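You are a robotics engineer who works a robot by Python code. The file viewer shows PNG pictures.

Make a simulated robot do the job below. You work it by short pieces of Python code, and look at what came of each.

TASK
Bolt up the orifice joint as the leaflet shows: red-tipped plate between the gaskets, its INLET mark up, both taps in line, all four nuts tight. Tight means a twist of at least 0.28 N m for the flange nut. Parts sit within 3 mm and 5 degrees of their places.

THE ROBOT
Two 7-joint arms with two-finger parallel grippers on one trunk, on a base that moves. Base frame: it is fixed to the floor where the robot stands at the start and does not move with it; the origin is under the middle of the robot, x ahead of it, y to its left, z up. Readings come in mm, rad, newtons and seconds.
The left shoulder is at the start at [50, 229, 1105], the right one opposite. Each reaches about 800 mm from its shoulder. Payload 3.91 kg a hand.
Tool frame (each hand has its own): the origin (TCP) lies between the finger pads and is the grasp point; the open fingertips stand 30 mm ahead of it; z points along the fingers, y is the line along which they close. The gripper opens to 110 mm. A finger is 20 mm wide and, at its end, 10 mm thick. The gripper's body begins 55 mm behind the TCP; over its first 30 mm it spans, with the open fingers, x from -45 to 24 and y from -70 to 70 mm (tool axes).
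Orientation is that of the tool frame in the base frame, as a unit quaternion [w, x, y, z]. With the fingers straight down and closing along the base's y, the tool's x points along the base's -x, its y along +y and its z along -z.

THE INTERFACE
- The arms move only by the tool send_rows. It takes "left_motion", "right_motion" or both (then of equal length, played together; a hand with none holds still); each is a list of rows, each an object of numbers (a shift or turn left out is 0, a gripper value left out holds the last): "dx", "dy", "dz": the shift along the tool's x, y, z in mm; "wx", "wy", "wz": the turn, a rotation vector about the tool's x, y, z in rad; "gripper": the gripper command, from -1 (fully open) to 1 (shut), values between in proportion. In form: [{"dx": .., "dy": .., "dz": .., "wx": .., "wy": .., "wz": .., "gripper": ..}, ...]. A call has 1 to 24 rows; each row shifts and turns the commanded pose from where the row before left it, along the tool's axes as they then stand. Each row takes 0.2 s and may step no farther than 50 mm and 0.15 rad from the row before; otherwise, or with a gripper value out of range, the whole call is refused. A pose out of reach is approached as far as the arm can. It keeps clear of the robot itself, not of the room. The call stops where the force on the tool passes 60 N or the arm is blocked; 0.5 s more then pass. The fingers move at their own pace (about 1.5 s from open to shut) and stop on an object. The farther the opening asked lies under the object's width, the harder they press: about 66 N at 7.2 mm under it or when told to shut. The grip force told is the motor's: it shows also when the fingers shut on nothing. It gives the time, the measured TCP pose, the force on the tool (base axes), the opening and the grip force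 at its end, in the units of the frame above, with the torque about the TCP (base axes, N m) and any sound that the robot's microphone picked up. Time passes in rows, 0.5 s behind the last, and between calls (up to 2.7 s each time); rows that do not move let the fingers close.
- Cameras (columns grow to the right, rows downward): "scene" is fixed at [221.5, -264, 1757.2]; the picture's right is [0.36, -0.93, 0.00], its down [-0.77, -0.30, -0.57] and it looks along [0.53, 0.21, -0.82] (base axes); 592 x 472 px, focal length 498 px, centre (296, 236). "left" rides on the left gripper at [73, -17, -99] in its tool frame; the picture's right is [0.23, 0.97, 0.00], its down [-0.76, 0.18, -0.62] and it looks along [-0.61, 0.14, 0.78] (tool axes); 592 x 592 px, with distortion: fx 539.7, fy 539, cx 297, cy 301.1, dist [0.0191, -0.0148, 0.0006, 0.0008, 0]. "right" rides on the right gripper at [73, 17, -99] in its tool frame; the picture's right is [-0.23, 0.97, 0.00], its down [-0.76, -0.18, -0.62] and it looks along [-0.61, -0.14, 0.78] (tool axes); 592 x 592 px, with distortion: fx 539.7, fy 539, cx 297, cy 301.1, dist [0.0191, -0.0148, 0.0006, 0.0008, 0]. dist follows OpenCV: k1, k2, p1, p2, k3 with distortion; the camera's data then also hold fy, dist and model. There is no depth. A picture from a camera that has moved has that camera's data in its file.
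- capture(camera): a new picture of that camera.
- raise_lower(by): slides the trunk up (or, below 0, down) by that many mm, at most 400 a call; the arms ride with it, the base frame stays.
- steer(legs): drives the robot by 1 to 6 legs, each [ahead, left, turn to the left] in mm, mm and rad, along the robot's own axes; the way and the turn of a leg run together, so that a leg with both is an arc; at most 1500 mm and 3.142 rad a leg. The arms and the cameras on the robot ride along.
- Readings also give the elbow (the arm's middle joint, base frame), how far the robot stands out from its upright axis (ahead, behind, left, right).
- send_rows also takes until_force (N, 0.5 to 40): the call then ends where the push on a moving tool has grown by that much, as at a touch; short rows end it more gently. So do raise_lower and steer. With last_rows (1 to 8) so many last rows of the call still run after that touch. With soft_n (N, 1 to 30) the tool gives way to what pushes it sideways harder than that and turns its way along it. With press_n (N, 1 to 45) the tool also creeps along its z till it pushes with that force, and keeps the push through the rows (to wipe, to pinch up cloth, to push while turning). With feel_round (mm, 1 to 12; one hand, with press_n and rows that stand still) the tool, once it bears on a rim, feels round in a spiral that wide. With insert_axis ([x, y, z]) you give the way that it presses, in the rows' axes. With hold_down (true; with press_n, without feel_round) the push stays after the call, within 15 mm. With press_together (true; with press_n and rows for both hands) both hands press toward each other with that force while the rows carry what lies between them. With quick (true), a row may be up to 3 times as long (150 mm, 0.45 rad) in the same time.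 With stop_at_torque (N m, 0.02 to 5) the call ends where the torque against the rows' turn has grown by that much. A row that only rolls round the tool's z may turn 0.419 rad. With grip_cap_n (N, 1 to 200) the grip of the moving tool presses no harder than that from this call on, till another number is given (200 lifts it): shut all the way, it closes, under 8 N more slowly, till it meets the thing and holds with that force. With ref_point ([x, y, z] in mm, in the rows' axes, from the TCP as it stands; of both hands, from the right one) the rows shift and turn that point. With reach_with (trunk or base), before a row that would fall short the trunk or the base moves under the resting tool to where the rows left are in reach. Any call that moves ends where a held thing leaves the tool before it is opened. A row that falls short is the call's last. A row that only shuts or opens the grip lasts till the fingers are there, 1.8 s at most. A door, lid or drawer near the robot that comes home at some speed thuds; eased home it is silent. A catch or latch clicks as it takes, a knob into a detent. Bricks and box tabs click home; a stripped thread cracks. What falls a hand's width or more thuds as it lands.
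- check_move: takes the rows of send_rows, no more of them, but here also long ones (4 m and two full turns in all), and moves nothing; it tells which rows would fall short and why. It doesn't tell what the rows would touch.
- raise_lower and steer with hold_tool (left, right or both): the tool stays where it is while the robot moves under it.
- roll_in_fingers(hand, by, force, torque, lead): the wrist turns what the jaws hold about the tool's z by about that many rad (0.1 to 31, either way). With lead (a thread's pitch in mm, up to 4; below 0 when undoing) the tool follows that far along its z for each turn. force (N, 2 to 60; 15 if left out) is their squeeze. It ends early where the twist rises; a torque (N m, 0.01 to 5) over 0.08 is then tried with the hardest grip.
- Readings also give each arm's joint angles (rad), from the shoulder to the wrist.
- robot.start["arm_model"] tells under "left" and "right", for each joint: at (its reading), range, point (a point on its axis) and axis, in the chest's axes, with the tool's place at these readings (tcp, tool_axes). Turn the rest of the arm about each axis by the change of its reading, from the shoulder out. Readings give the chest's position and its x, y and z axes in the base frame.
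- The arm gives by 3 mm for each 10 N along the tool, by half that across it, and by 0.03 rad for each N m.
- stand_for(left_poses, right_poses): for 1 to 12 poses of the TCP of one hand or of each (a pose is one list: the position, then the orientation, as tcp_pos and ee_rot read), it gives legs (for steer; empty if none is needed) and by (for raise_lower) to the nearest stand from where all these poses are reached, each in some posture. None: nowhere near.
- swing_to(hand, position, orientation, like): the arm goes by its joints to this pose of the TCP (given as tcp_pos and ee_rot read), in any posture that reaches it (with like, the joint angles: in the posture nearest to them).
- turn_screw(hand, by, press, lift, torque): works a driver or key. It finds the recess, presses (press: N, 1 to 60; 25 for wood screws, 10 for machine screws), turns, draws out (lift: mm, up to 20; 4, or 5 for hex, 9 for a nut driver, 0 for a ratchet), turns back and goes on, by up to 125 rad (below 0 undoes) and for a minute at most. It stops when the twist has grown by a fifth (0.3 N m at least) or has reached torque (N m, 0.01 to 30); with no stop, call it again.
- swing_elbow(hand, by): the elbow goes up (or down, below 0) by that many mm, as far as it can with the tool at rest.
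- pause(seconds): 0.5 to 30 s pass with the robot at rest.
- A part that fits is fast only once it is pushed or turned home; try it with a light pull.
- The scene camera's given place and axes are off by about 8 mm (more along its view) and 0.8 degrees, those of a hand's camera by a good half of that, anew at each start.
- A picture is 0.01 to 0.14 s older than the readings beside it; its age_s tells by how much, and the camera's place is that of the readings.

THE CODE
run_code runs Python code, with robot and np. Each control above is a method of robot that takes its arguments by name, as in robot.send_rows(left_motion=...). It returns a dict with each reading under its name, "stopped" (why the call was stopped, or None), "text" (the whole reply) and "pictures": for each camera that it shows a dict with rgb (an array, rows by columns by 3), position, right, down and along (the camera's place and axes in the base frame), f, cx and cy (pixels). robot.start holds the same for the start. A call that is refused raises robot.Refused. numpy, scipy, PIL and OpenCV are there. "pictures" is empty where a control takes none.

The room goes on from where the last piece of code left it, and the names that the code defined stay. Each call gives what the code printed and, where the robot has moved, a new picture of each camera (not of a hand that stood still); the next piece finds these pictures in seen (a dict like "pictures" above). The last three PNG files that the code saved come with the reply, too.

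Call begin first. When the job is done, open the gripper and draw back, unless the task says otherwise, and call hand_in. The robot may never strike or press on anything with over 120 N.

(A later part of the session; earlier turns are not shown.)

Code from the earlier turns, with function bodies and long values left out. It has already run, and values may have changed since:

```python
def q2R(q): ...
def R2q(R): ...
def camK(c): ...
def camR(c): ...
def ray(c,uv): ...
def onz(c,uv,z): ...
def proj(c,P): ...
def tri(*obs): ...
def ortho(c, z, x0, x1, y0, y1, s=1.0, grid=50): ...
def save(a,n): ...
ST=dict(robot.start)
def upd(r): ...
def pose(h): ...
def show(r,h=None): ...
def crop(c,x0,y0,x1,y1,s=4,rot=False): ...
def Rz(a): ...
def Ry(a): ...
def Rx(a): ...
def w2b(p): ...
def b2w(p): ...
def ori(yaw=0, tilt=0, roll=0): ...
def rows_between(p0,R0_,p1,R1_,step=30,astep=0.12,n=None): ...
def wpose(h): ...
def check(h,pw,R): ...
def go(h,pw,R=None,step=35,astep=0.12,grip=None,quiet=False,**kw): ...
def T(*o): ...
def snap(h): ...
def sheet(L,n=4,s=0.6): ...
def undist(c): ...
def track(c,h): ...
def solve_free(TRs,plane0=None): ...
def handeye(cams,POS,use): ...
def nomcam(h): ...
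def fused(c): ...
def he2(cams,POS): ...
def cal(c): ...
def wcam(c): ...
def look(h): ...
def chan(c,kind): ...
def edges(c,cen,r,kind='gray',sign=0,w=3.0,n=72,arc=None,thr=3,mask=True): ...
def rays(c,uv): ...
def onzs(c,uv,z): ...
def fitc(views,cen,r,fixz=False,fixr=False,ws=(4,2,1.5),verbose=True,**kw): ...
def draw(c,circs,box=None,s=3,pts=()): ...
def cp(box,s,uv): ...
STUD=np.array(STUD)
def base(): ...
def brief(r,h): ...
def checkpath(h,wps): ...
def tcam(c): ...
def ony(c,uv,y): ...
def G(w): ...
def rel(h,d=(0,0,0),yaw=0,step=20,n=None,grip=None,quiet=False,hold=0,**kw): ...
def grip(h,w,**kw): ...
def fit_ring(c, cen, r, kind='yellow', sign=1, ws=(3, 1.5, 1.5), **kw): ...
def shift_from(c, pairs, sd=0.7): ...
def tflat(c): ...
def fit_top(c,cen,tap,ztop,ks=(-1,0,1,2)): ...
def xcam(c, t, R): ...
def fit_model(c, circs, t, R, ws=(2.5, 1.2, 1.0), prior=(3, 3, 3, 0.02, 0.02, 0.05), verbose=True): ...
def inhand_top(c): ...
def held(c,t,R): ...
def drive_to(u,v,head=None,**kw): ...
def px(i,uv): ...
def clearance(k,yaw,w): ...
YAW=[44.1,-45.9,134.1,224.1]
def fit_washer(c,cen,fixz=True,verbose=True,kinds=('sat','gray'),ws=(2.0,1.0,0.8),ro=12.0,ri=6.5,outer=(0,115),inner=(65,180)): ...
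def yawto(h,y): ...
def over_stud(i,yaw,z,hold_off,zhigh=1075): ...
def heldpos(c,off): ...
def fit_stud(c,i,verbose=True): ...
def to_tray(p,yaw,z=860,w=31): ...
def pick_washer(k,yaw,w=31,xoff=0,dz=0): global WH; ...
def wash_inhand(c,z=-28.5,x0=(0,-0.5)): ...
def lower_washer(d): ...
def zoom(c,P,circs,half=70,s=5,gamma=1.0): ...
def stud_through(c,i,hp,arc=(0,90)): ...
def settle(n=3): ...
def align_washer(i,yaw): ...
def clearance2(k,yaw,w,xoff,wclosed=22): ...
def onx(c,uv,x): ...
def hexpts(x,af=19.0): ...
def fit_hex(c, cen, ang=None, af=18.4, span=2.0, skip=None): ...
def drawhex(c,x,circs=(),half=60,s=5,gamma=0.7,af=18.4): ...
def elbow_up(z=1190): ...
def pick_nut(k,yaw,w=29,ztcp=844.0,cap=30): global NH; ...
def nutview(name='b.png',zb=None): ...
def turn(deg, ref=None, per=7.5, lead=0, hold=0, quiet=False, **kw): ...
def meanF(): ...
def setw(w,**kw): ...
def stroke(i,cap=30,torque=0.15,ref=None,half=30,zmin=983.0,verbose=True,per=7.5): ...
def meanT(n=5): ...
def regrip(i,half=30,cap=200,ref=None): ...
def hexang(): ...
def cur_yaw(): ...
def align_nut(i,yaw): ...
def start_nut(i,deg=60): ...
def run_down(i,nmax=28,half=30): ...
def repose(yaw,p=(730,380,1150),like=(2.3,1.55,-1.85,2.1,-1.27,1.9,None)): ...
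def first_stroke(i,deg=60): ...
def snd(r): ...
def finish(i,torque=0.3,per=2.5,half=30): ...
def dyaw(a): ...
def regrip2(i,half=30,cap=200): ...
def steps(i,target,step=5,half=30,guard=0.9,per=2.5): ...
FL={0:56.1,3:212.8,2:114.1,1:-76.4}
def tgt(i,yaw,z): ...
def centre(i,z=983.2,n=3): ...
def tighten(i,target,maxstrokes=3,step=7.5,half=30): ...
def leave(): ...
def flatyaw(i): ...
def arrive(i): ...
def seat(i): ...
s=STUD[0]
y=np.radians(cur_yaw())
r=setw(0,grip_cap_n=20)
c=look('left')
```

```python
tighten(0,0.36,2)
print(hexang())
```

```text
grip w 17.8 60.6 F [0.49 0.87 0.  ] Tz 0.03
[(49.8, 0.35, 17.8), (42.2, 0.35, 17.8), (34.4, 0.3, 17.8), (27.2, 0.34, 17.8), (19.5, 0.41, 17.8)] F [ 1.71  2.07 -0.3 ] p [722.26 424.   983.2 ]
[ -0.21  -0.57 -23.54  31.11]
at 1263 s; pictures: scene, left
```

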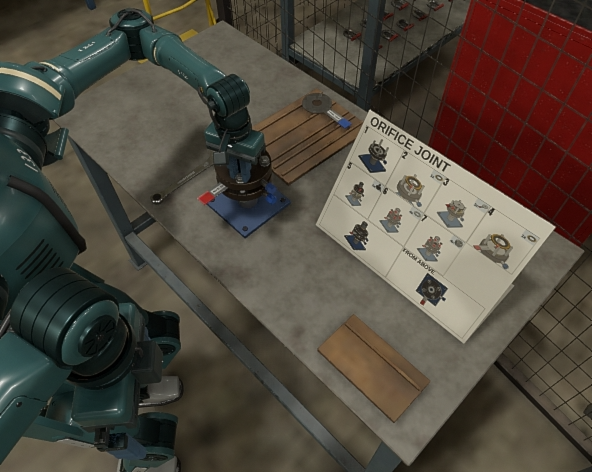

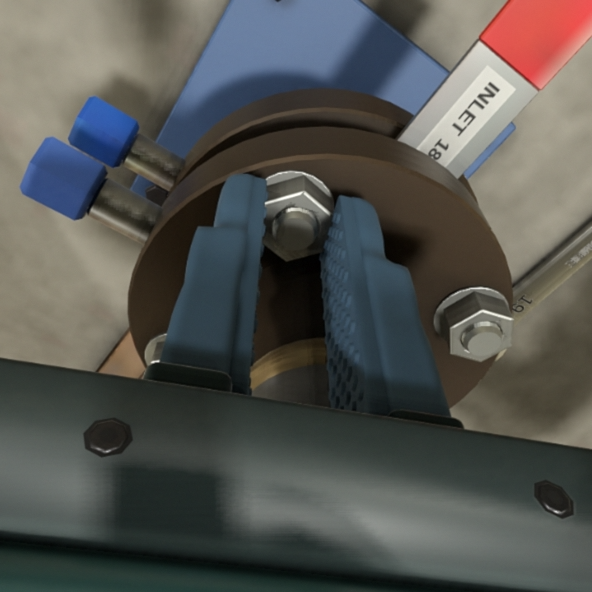

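```python
def seat(i):
    p,e=wpose('left'); t=tgt(i,cur_yaw(),983.2)
    r=rel('left',[0,0,-13.8],step=5,until_force=6,quiet=True,hold=1)
    print('down',wpose('left'),'want',t,b2w(r['left_wrist_force']),r['stopped'])
    if r['stopped']: return False
    r=setw(0,grip_cap_n=20); print('w',r['left_width'],'F',meanF(),'T',r['left_wrist_torque'])
    c=look('left'); print(c['tcp'],hexang()); save(c['rgb'],'a.png')
    return True
if leave() and arrive(3): seat(3)
```

```text
212.8 every row is in reach
left t=1274.5 p [793.95 492.19 995.9 ] ypr [-147.28   -0.11    0.01] F [ 0.09  0.04 -0.8 ] T [ 0.01 -0.03 -0.01] w 25.9 g 0.1 stop None q [1.299, 1.269, -1.302, 1.915, -1.648, 1.606, 1.902]
down (array([794.  , 490.58, 982.2 ]), array([-147.28,   -0.11,    0.01])) want [793.27 491.29 983.2 ] [0.94 0.09 0.1 ] None
w 18.7 F [-0.01  0.43  0.05] T [0.0, 0.02, -0.04]
[793.93 491.24 982.02] [ -0.21  -0.2  -22.42  29.82]
at 1277 s; pictures: scene, left, a.png
```

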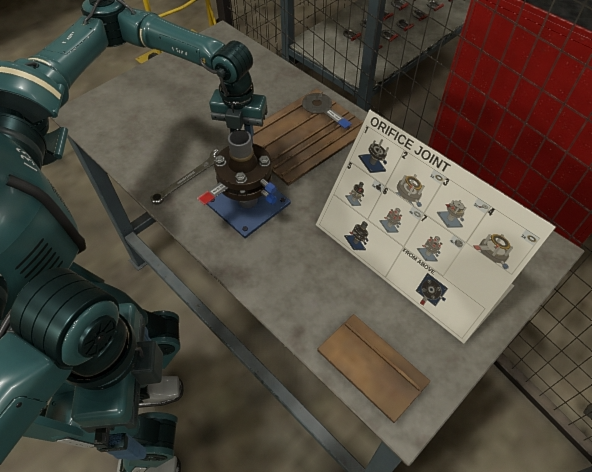

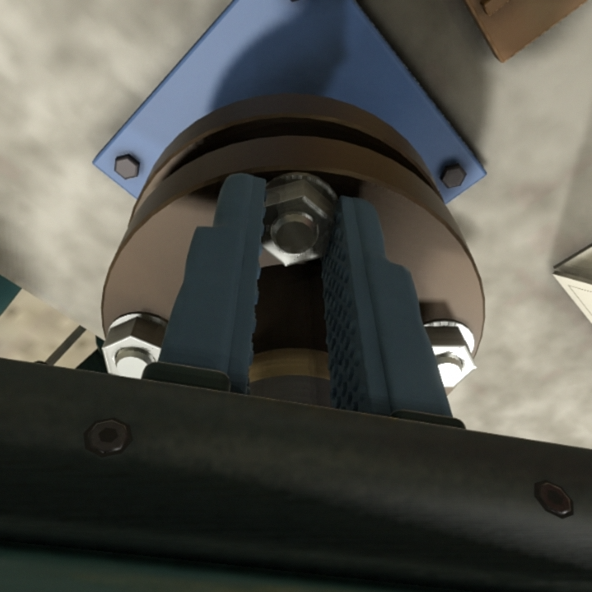

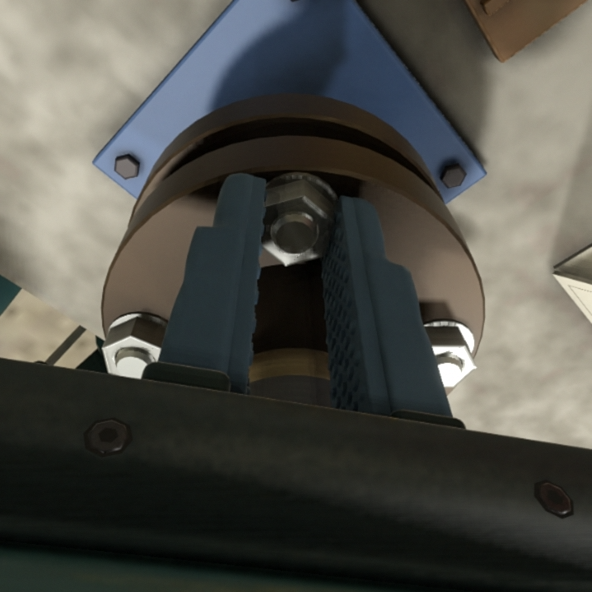

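```python
tighten(3,0.36,3)
print(hexang())
```

```text
grip w 18.0 59.9 F [-0.3  -1.55  0.4 ] Tz -0.01
[(205.4, 0.07, 18.0), (197.9, 0.13, 18.0), (194.0, 0.14, 18.0)] F [3.25 2.3  0.  ] p [794.05 490.71 982.1 ]
grip w 17.6 65.5 F [-0.17  0.14  0.3 ] Tz 0.04
[(246.8, 0.12, 17.6), (239.5, 0.12, 17.6), (232.0, 0.16, 17.6), (224.4, 0.22, 17.6), (217.1, 0.24, 17.6), (209.6, 0.23, 17.6), (202.1, 0.3, 17.6), (194.7, 0.28, 17.6)] F [-0.48 -0.65 -0.6 ] p [793.42 491.41 982.8 ]
grip w 17.6 65.7 F [-0.15  0.59  0.3 ] Tz 0.03
[(247.2, 0.35, 17.6), (239.8, 0.35, 17.6), (232.4, 0.38, 17.6)] F [-0.64 -0.28  0.6 ] p [793.46 491.32 982.9 ]
[ -0.3   -0.19 -23.4   29.76]
at 1295 s; pictures: scene, left
```

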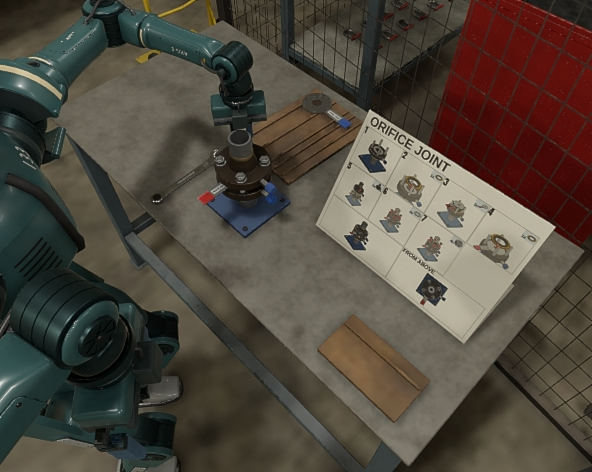

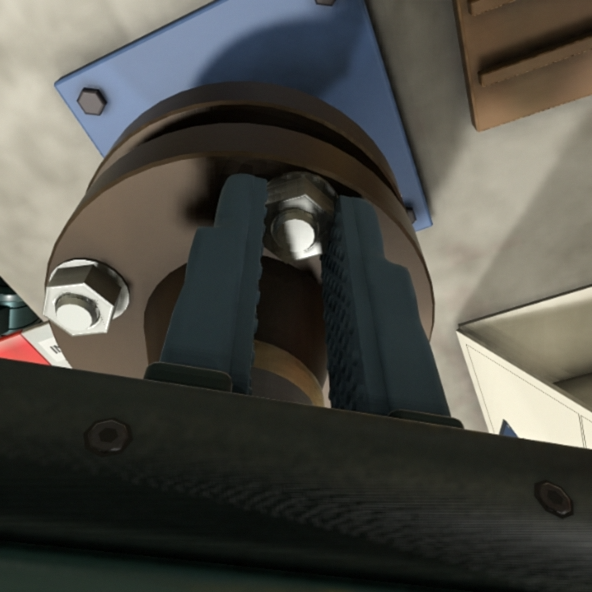

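```python
tighten(3,0.45,2,step=6)
if leave() and arrive(0): seat(0)
```

```text
grip w 17.6 65.4 F [ 0.07 -0.41  0.  ] Tz 0.24
[(226.4, 0.41, 17.6), (220.3, 0.33, 17.6), (214.4, 0.44, 17.6), (208.4, 0.39, 17.6), (202.5, 0.4, 17.6), (196.2, 0.37, 17.6), (194.1, 0.42, 17.6)] F [-0.92 -1.39  0.8 ] p [793.46 491.32 982.8 ]
grip w 18.0 66.4 F [-0.66  0.26  1.1 ] Tz 0.05
[(249.2, 0.46, 18.0), (243.0, 0.51, 18.0)] F [-0.75  0.22  0.1 ] p [793.16 492.5  983.4 ]
19.53555146361226 every row is in reach
left t=1318.4 p [722.01 425.31 998.3 ] ypr [19.42  0.   -0.11] F [-0.2  -0.53  0.4 ] T [ 0.01  0.   -0.02] w 25.8 g 0.0 stop None q [1.271, 1.07, -1.246, 2.046, -1.672, 1.689, -1.157]
down (array([722.59, 423.49, 984.  ]), array([19.42,  0.  , -0.11])) want [722.63 423.53 983.2 ] [0.31 0.03 0.1 ] None
w 18.5 F [ 1.77 -2.03  0.07] T [-0.1, -0.04, 0.04]
[722.47 422.9  984.74] [ -0.16   0.07 -25.14  30.79]
at 1321 s; pictures: scene, left, a.png
```

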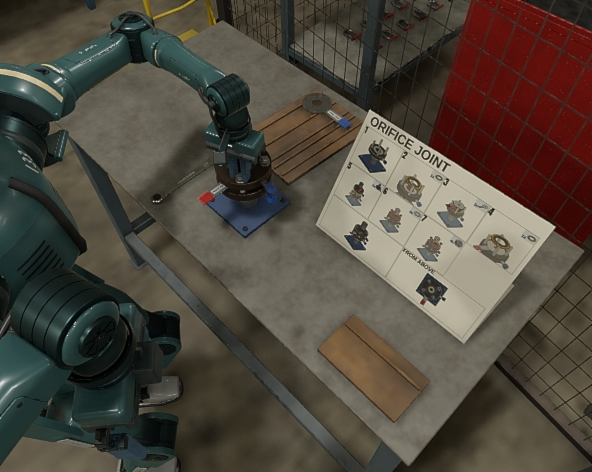

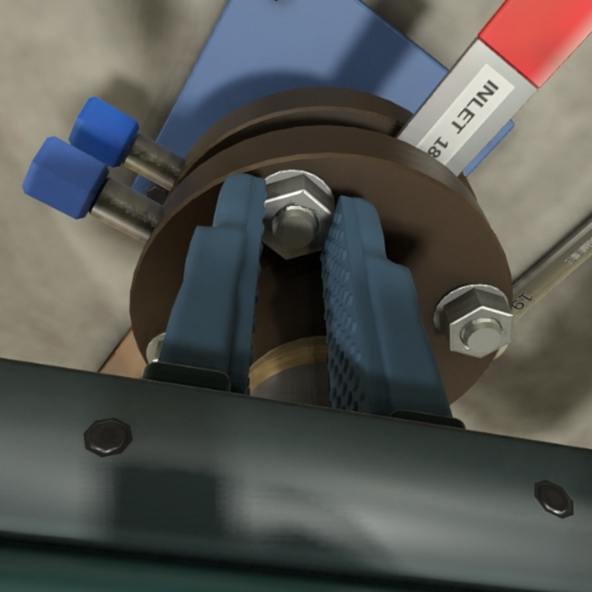

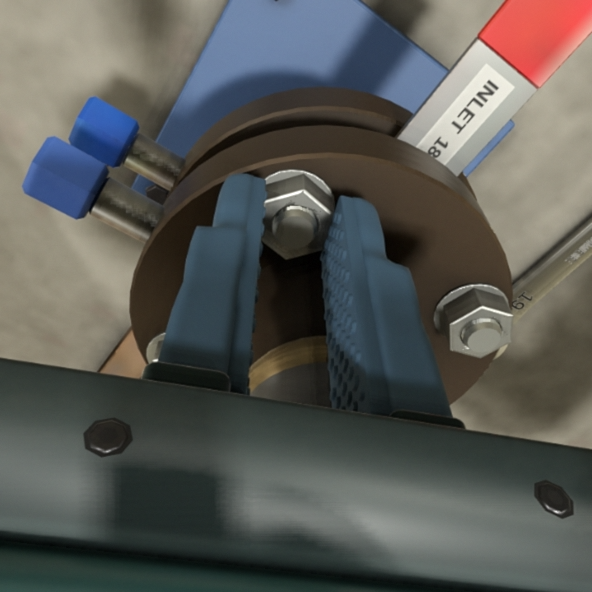

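```python
setw(25.5); rel('left',[0.25,-0.35,-1.2],step=3,quiet=True,hold=2)
tighten(0,0.45,2,step=6)
print(hexang())
```

```text
grip w 18.0 66.4 F [0.76 0.01 0.4 ] Tz 0.03
[(15.2, 0.59, 18.1)] F [-0.09 -0.04  0.2 ] p [723.56 423.26 981.9 ]
grip w 17.9 66.3 F [ 0.22  0.75 -0.9 ] Tz 0.05
[(69.6, 0.56, 18.1), (63.8, 0.59, 18.1)] F [-1.21  0.01 -1.1 ] p [723.81 423.7  981.9 ]
[ -1.21  -0.71 -22.77  32.99]
at 1329 s; pictures: scene, left
```

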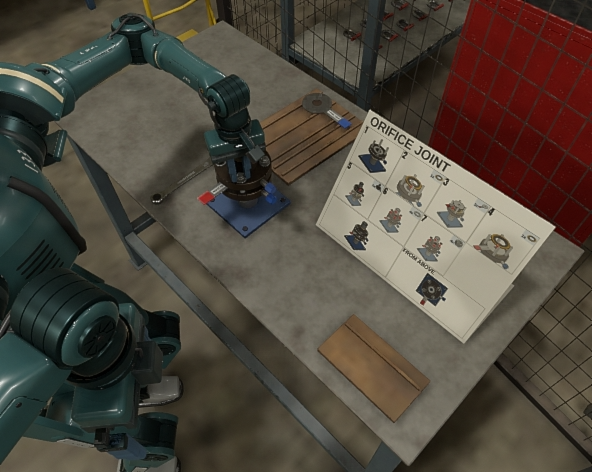

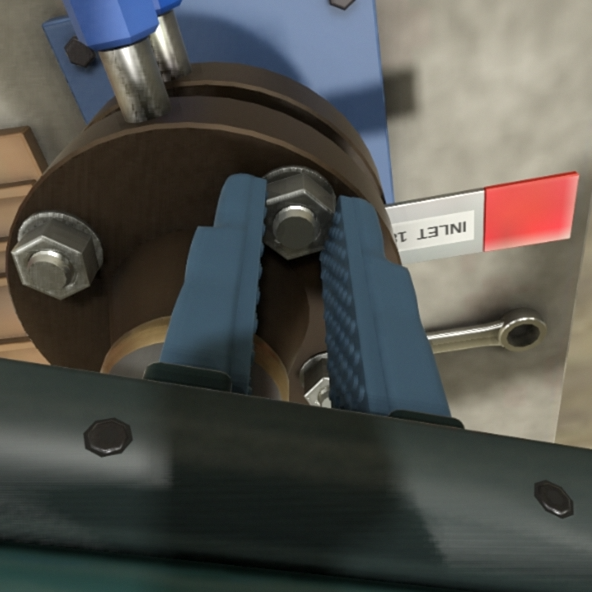

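```python
if leave() and arrive(2): seat(2)
```

```text
135.38044804755035 every row is in reach
left t=1336.9 p [792.15 421.36 996.9 ] ypr [135.13  -0.12  -0.22] F [0.38 0.38 0.1 ] T [ 0.02 -0.    0.  ] w 26.0 g 0.1 stop None q [1.276, 1.04, -1.248, 1.792, -1.703, 1.667, 0.637]
down (array([791.93, 422.35, 982.2 ]), array([135.13,  -0.12,  -0.22])) want [791.57 421.97 983.2 ] [-0.04  0.09  0.1 ] None
w 18.4 F [-0.22 -0.38  0.17] T [-0.02, 0.0, 0.02]
[792.56 422.85 982.55] [ -0.66  -1.75 -22.95  30.81]
at 1340 s; pictures: scene, left, a.png
```

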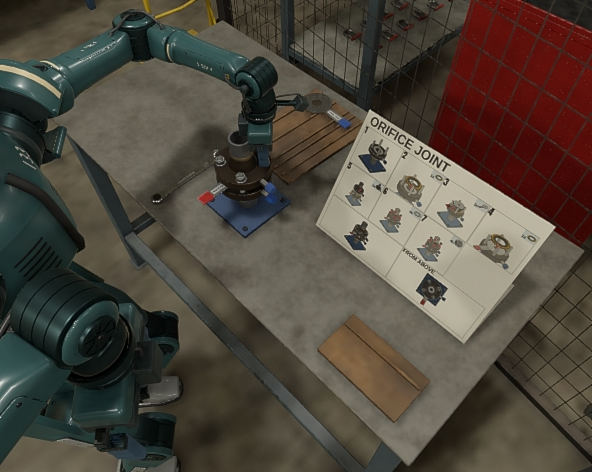

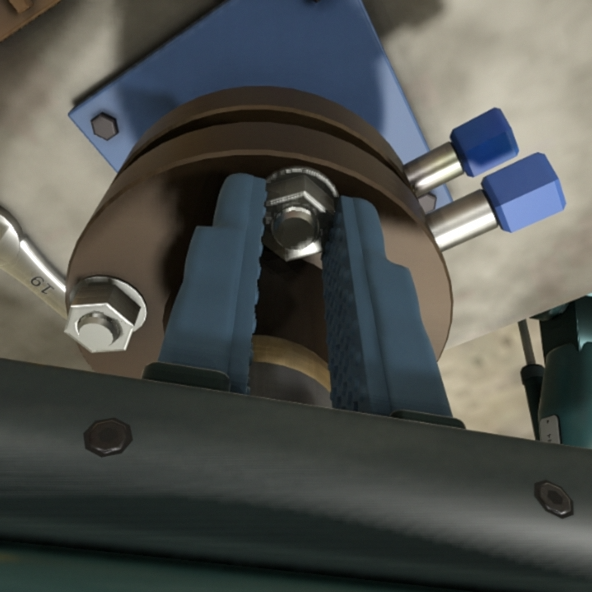

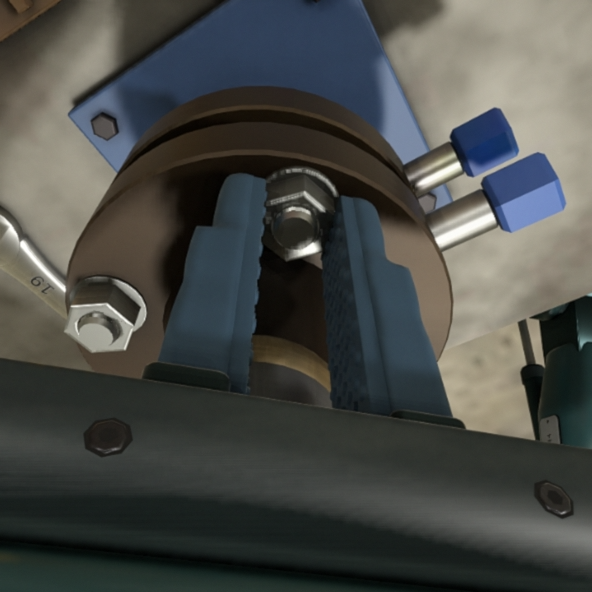

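```python
tighten(2,0.45,3,step=6)
print(hexang())
```

```text
grip w 18.0 59.7 F [-0.3   0.19 -0.2 ] Tz 0.01
[(129.6, 0.18, 18.0), (123.6, 0.21, 18.0), (117.8, 0.16, 18.0), (111.8, 0.24, 18.0), (106.1, 0.32, 18.0), (103.6, 0.16, 18.0)] F [-0.36 -0.92  0.2 ] p [791.93 422.35 982.1 ]
grip w 17.6 65.5 F [-0.31 -0.79 -0.6 ] Tz 0.05
[(159.1, 0.34, 17.5), (153.0, 0.35, 17.5), (147.1, 0.39, 17.5), (142.6, 1.03, 18.3)] F [-1.64 -1.49 -0.1 ] p [791.79 422.18 983.4 ]
[ -0.5   -0.8  -23.38  33.24]
at 1351 s; pictures: scene, left
```

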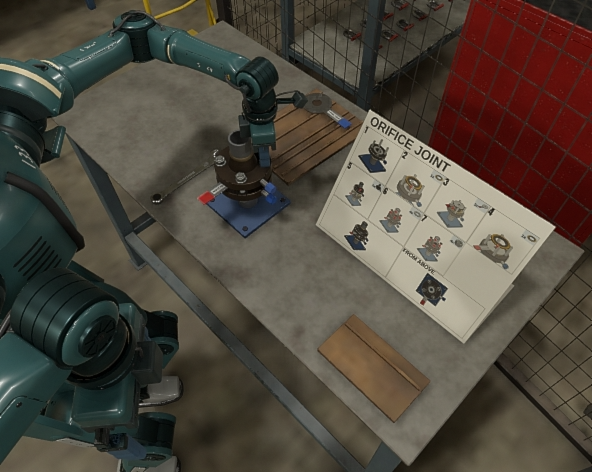

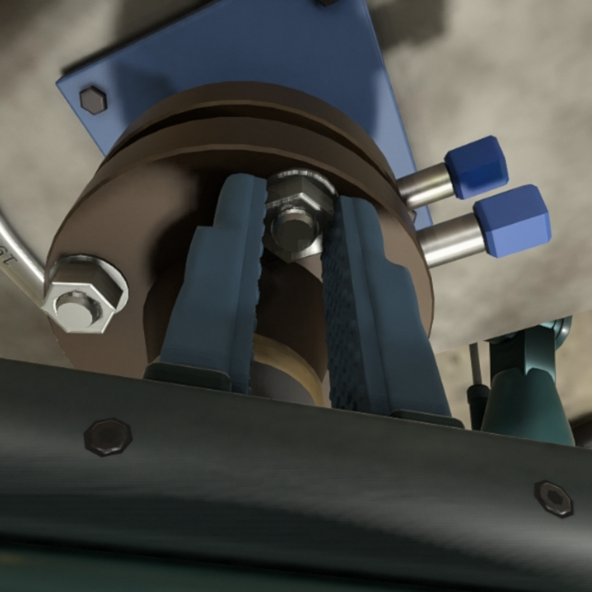

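```python
print(ST['stopped']); 
for k in range(3):
    r=upd(robot.pause(seconds=0.5)); print(r['left_wrist_torque'],r['left_width'],cur_yaw(),snd(r))
print(r['text'][:900])
setw(25.5); print(ST['left_wrist_torque'],cur_yaw()); print(hexang())
c=look('left'); s=STUD[2]
save(zoom(c,np.r_[s[:2],957],[np.r_[s[:2],961.25,5],np.r_[s[:2],950.4,12]],65,8,0.7),'b.png')
```

```text
None
[-0.05, 0.07, 1.04] 18.4 142.02711085861876 []
[-0.11, -0.12, 0.99] 18.4 141.92861427808867 []
[-0.06, -0.2, 0.95] 18.4 141.92857086671336 []
clock: 1352.9
left_tcp_pos: [894.8, 67.1, 983.4]
left_ee_rot: [-0.001, 0.858, -0.514, 0.002]
left_wrist_force: [-4.4, -1.5, 0.6]
left_mean force: [-3.68, -0.66, 0.64]
left_wrist_torque: [-0.06, -0.2, 0.95]
left_width: 18.4
left_finger_force: 66.0
left_joint angles: [1.227, 1.035, -1.236, 1.785, -1.737, 1.646, 0.75]
left_elbow: [951.5, 362.2, 1154.2]
right_tcp_pos: [305.5, -44.2, 1219.2]
right_ee_rot: [0.003, 0.528, 0.849, 0.001]
right_wrist_force: [-0.8, 0.4, 0.5]
right_mean force: [0.13, 0.43, 0.03]
right_wrist_torque: [0.01, -0.01, 0.02]
right_width: 109.9
right_finger_force: 0.0
right_joint angles: [-0.298, 2.021, 0.904, 2.176, -0.887, 1.735, -2.206]
right_elbow: [16.3, 24.5, 1344.8]
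trunk travel left (down, up): [-425.0, 78.0]
robot x, y, heading: [419.6, 340.8, -1.113]
stands out: [556.0, 295.0, 554.0, 572.0]
chest position: [421.1, 340.5, 1206.3]
chest axes: [[0.4419, -0.8971, 0.00
[-0.02, -0.01, -0.03] 140.59271091064429
[ -0.55  -0.76 -23.03  35.57]
at 1354 s; pictures: scene, left, b.png
```

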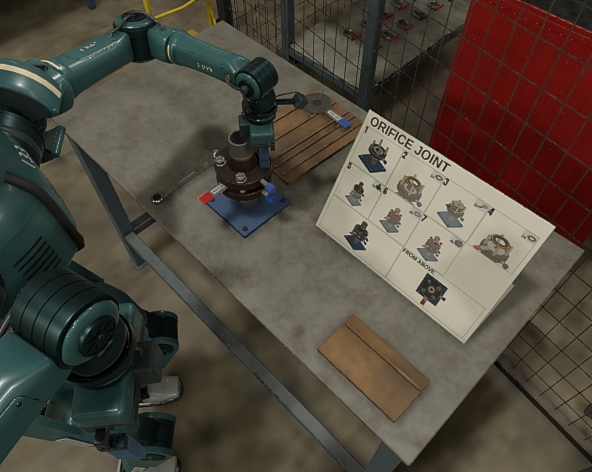

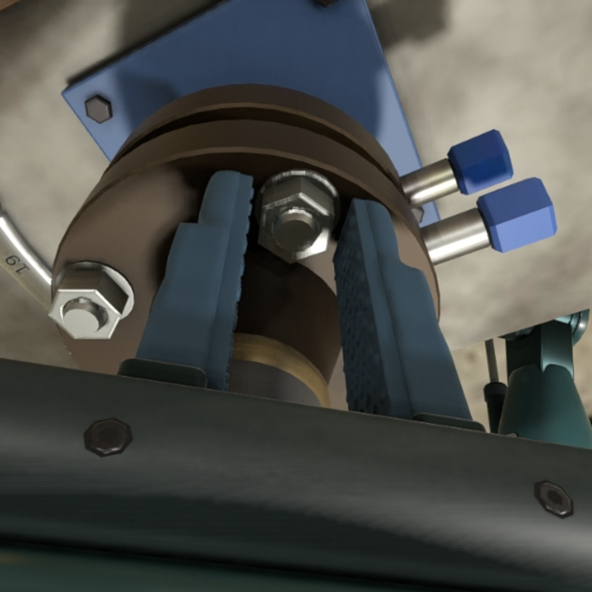

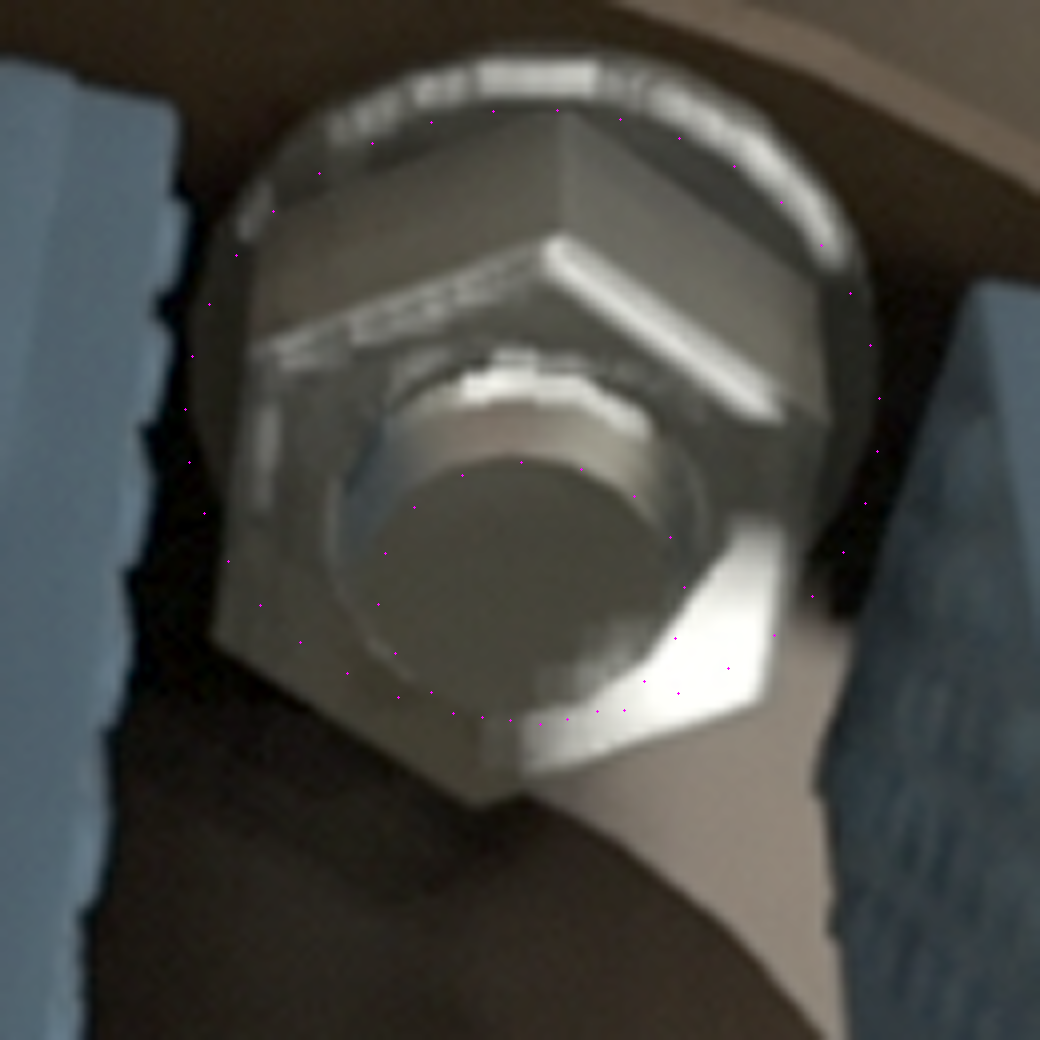

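```python
FL[2]=146.2
def home(i,maxstrokes=3,step=3.0,half=30,lim=0.6):
    for k in range(maxstrokes):
        r=setw(0,grip_cap_n=200); print('grip w',r['left_width'],r['left_finger_force'],'F',b2w(r['left_wrist_force']),'Tz',r['left_wrist_torque'][2])
        if r['left_width']>18.6 or np.linalg.norm(b2w(r['left_wrist_force'])[:2])>8: print('odd grip'); return False
        out=[]; done=False
        while True:
            d=dyaw(cur_yaw()-(YAW[i]-half))
            if d<1.0: break
            r=turn(min(step,d),per=1.5,lead=0.5,stop_at_torque=1.0,quiet=True)
            out.append((float(round(cur_yaw(),1)),r['left_wrist_torque'][2],r['left_width']))
            if snd(r): print(snd(r))
            if r['stopped'] or snd(r): done=True; break
            if out[-1][1]>=lim:
                r=upd(robot.pause(seconds=1.5)); out.append(('held',r['left_wrist_torque'][2]))
                if r['left_wrist_torque'][2]>=0.85*out[-2][1] or out[-2][1]>0.9: done=True; break
        print(out,'F',b2w(ST['left_wrist_force']),'p',wpose('left')[0])
        FL[i]=cur_yaw()
        if done: return True
        if k==maxstrokes-1: return False
        if not regrip2(i,half): return False
if leave() and arrive(1): seat(1)
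```

```text
-16.400000000000006 every row is in reach
left t=1363.1 p [723.12 493.22 995.4 ] ypr [-16.36   0.07   0.15] F [ 0.77 -0.75  0.2 ] T [-0.01 -0.01  0.01] w 25.5 g 0.1 stop None q [1.215, 1.319, -1.211, 2.176, -1.635, 1.634, -1.888]
down (array([723.24, 493.93, 982.8 ]), array([-16.35,  -0.04,   0.11])) want [723.85 493.12 983.2 ] [-0.3  -0.57 -0.5 ] None
w 18.3 F [-0.14 -0.45 -0.13] T [0.0, 0.02, -0.05]
[722.63 492.91 981.35] [ -0.18  -0.9  -21.75  30.59]
at 1366 s; pictures: scene, left, a.png
```

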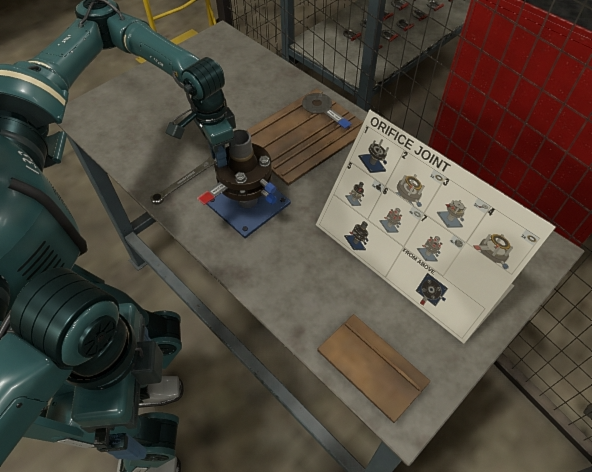

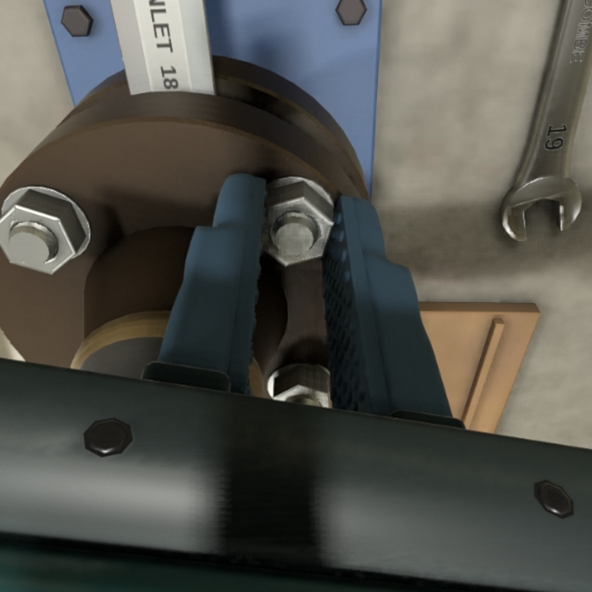

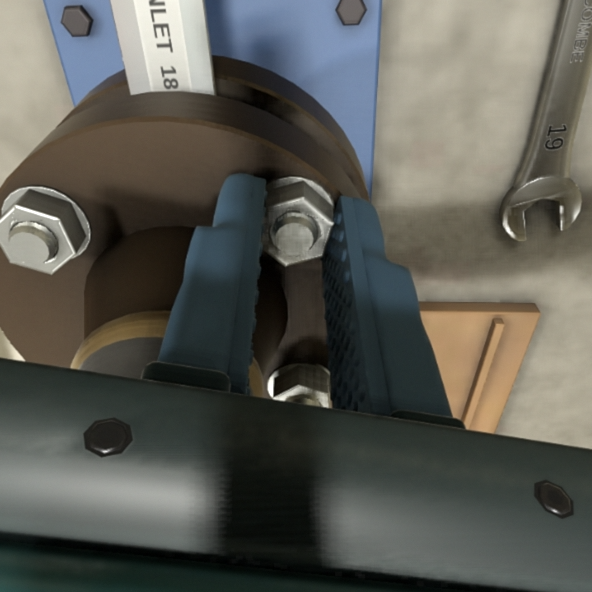

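```python
print(home(1,2)); print(hexang())
```

```text
grip w 17.9 60.2 F [ 0.02 -0.54  0.  ] Tz 0.0
[(-18.7, 0.3, 17.9), (-21.8, 0.32, 17.9), (-24.6, 0.32, 17.9), (-27.8, 0.33, 17.9), (-30.6, 0.33, 17.9), (-33.7, 0.4, 17.9), (-36.6, 0.36, 17.9), (-39.7, 0.38, 17.9), (-42.4, 0.37, 17.9), (-45.3, 0.4, 17.9), (-48.4, 0.46, 17.9), (-51.4, 0.4, 17.9), (-54.4, 0.42, 17.9), (-57.1, 0.45, 17.9), (-60.2, 0.46, 17.9), (-62.7, 0.88, 18.1), ('held', 0.79)] F [-1.09 -0.26  0.6 ] p [723.25 493.17 981.8 ]
True
[ -0.14  -0.16 -21.56  31.94]
at 1378 s; pictures: scene, left
```

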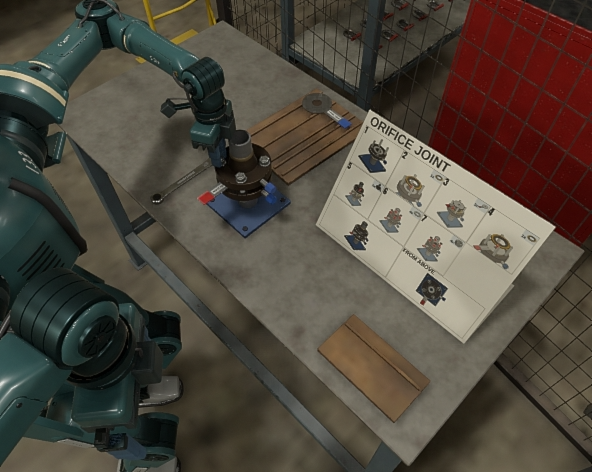

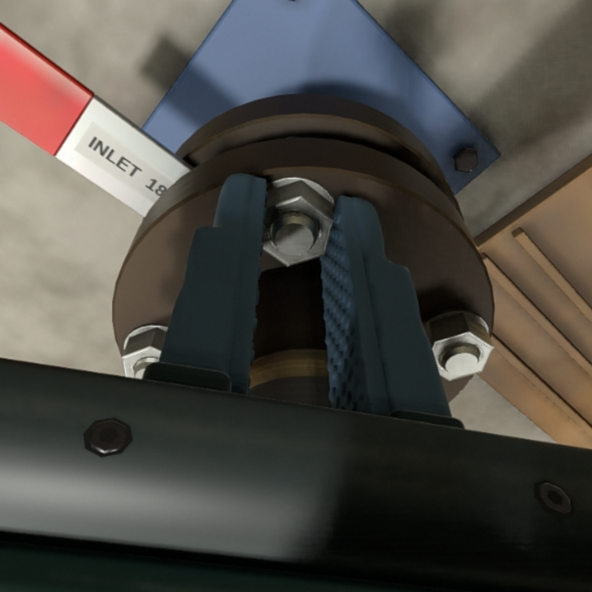

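```python
FL[1]=-60.8
print(FL)
def arrive2(i):
    y=flatyaw(i); y0=cur_yaw(); y0=y0 if y0>-100 else y0+360
    p,e=wpose('left'); t=tgt(i,y,1078)
    wps=[(p+(t-p)*f,ori(y0+(y-y0)*f)) for f in (1/3,2/3,1)]
    txt=checkpath('left',wps+[(tgt(i,y,997),ori(y)),(tgt(i,y,983),ori(YAW[i]+30)),(tgt(i,y,983),ori(YAW[i]-30))]); print(y,txt)
    if 'every row is in reach' not in txt: return False
    for pw,R in wps: go('left',pw,R,quiet=True)
    r=go('left',tgt(i,y,997),ori(y),step=15)
    return not r['stopped']
if leave() and arrive2(3): seat(3)
```

```text
{0: np.float64(63.76274101073025), 3: np.float64(243.03929805299776), 2: 146.2, 1: -60.8}
243.03929805299776 every row is in reach
left t=1393.6 p [792.74 491.22 996.9 ] ypr [-116.96    0.39   -0.26] F [-0.23  0.77  0.3 ] T [0.03 0.01 0.02] w 25.1 g 0.1 stop None q [1.234, 1.264, -1.218, 1.909, -1.649, 1.63, 2.423]
down (array([792.78, 492.11, 984.5 ]), array([-116.96,    0.39,   -0.26])) want [793.43 491.39 983.2 ] [-0.66  0.26 -0.1 ] None
w 18.5 F [ 0.07 -0.4  -0.19] T [-0.06, 0.01, 0.0]
[793.55 492.29 983.61] [ -0.97  -0.43 -24.01  30.53]
at 1396 s; pictures: scene, left, a.png
```

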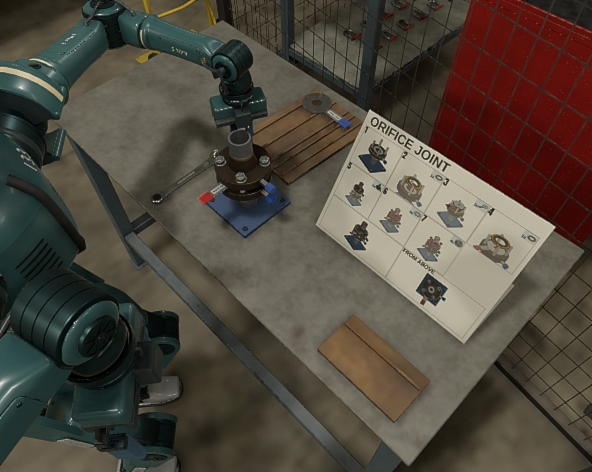

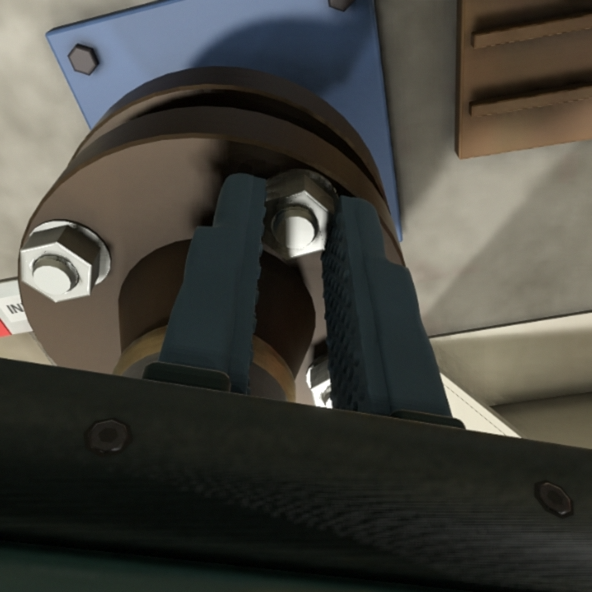

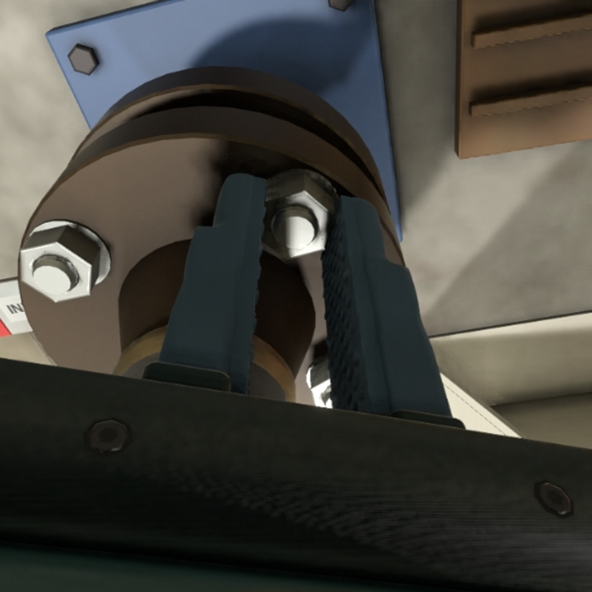

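```python
print(home(3,2)); print(hexang())
```

```text
grip w 18.1 62.3 F [ 1.37 -1.36  0.9 ] Tz -0.01
[(241.2, 0.67, 18.1), ('held', 0.6)] F [-0.72 -0.1  -0.3 ] p [793.  492.1 984.5]
True
[ -0.65  -0.38 -24.43  31.49]
at 1399 s; pictures: scene
```

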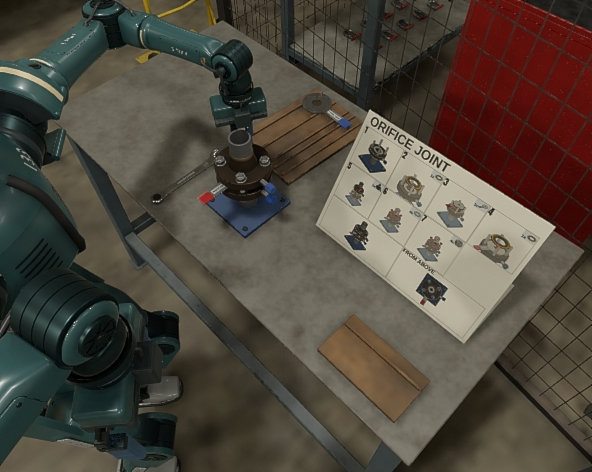

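```python
def probe(deg=1.5):
    r=turn(deg,per=1.5,stop_at_torque=1.0,quiet=True); a=(round(cur_yaw(),1),r['left_wrist_torque'][2],r['left_width'],snd(r))
    r=upd(robot.pause(seconds=2.0)); print(a,'held',round(cur_yaw(),1),r['left_wrist_torque'][2],r['left_width'],snd(r)); return r['left_wrist_torque'][2]
probe(); print(hexang())
```

```text
(np.float64(240.2), 0.83, 18.2, []) held 240.0 0.74 17.9 []
[ -0.53  -0.4  -24.64  32.36]
at 1402 s; pictures: scene
```

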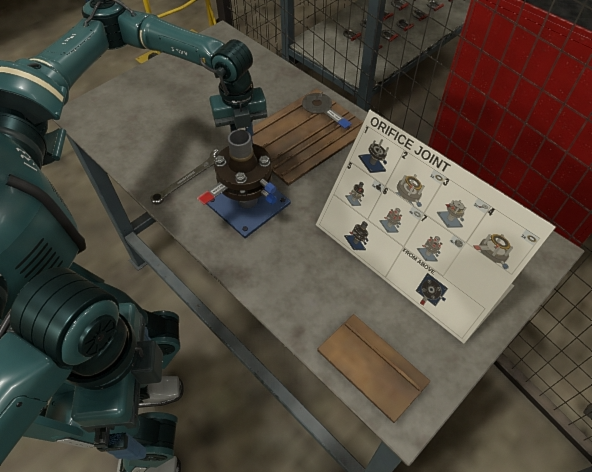

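```python
FL[3]=242.4; FL[0]=65.5
if leave() and arrive2(0): seat(0)
```

```text
65.5 every row is in reach
left t=1413.3 p [722.41 421.66 997.2 ] ypr [65.72 -0.02  0.25] F [ 0.3  -0.19 -0.7 ] T [-0.02  0.   -0.03] w 26.0 g 0.1 stop None q [1.306, 1.068, -1.288, 2.039, -1.66, 1.672, -0.349]
down (array([722.76, 423.35, 983.4 ]), array([65.72, -0.02,  0.25])) want [722.38 423.4  983.2 ] [-0.07 -0.58 -0.6 ] None
w 18.3 F [-0.15  0.07  0.11] T [-0.01, -0.01, -0.05]
[723.21 423.33 983.92] [  0.04  -0.6  -24.32  31.11]
at 1416 s; pictures: scene, left, a.png
```

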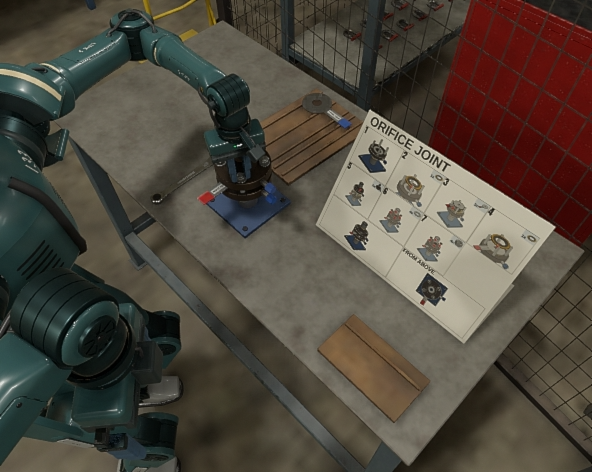

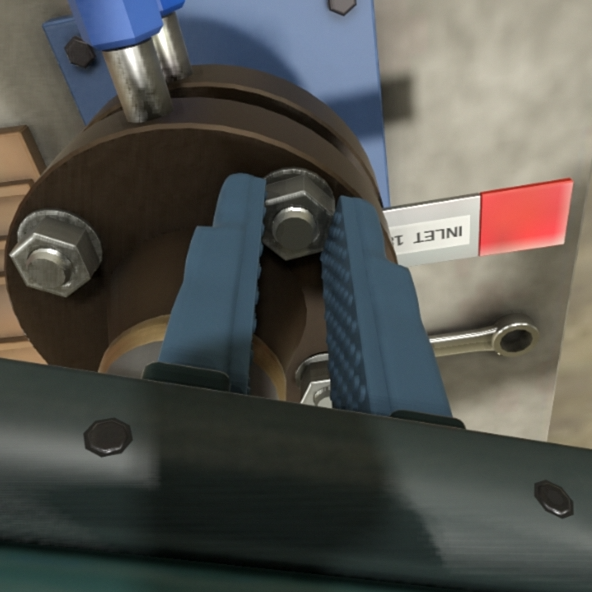

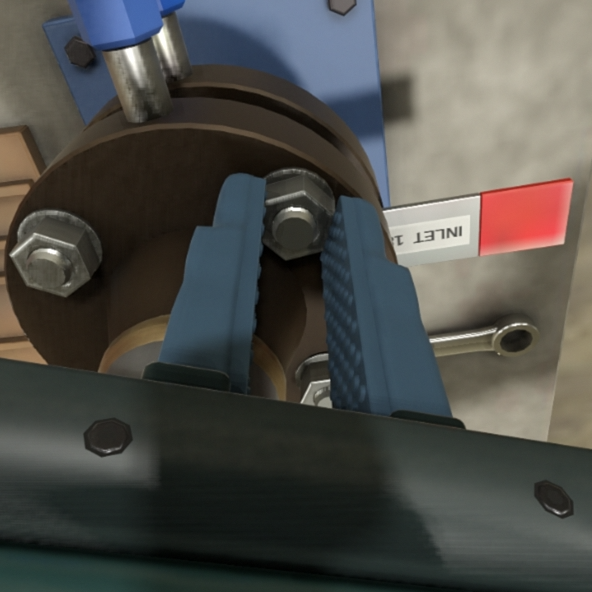

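```python
print(home(0,2)); print(hexang())
```

```text
grip w 17.7 60.3 F [-0.08  0.18 -0.4 ] Tz -0.04
[(63.7, 0.56, 17.7), (60.8, 0.68, 17.8), ('held', 0.17), (57.5, 0.64, 17.8), ('held', 0.21), (54.6, 0.61, 17.8), ('held', 0.62)] F [-0.11 -0.49 -0.5 ] p [723.   423.56 983.6 ]
True
[ -0.22  -0.56 -24.26  32.23]
at 1424 s; pictures: scene, left
```

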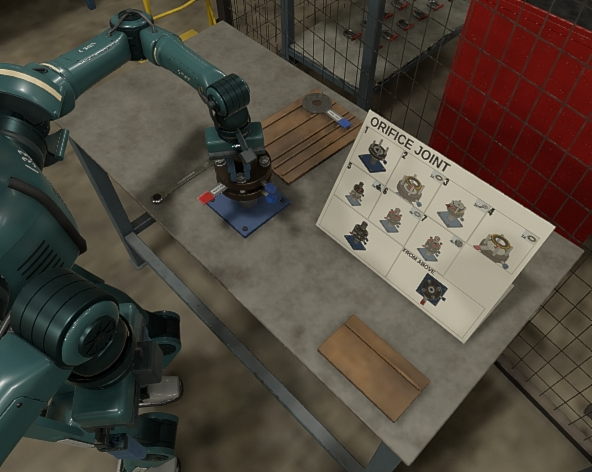

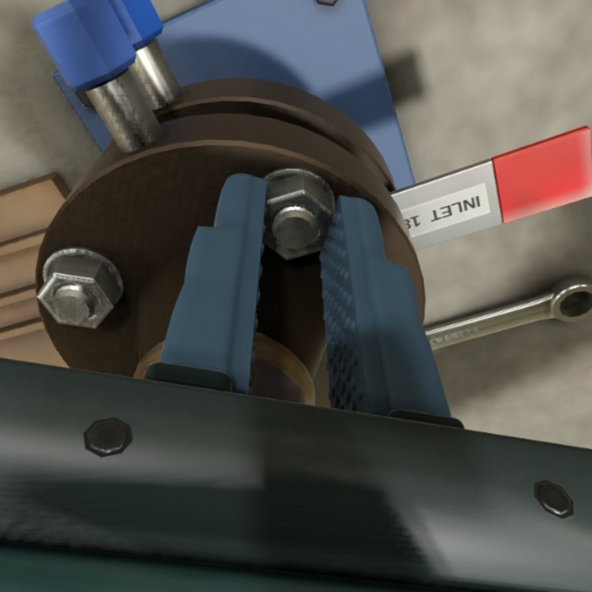

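```python
probe(); print(hexang())
```

```text
(np.float64(53.4), 0.9, 18.1, []) held 53.2 0.76 18.1 []
[ -0.71  -0.68 -23.69  34.11]
at 1427 s; pictures: scene
```

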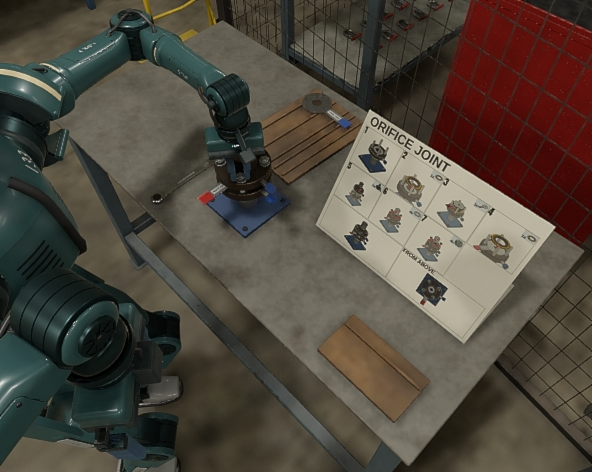

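```python
FL[0]=56.0; FL[2]=145.5
if leave() and arrive2(2) and seat(2):
    print(home(2,1)); print(hexang())
```

```text
145.5 every row is in reach
left t=1435.2 p [792.33 422.2  995.8 ] ypr [145.47  -0.     0.  ] F [-0.41  0.69 -0.1 ] T [-0.01 -0.    0.01] w 25.9 g 0.1 stop None q [1.285, 1.042, -1.253, 1.792, -1.696, 1.669, 0.817]
down (array([791.43, 422.02, 983.1 ]), array([145.47,  -0.  ,   0.  ])) want [791.6  421.91 983.2 ] [ 0.37  0.16 -0.3 ] None
w 18.5 F [-0.03 -0.03 -0.3 ] T [0.0, 0.06, 0.02]
[792.18 422.51 982.33] [ -1.06  -0.75 -22.73  29.65]
grip w 17.9 63.3 F [ 0.8  -0.08 -0.4 ] Tz 0.02
[(144.0, 0.82, 18.1), ('held', 0.75)] F [ 0.24 -0.55  0.2 ] p [791.65 422.01 983.  ]
True
[ -1.01  -0.76 -22.32  31.59]
at 1441 s; pictures: scene, left, a.png
```

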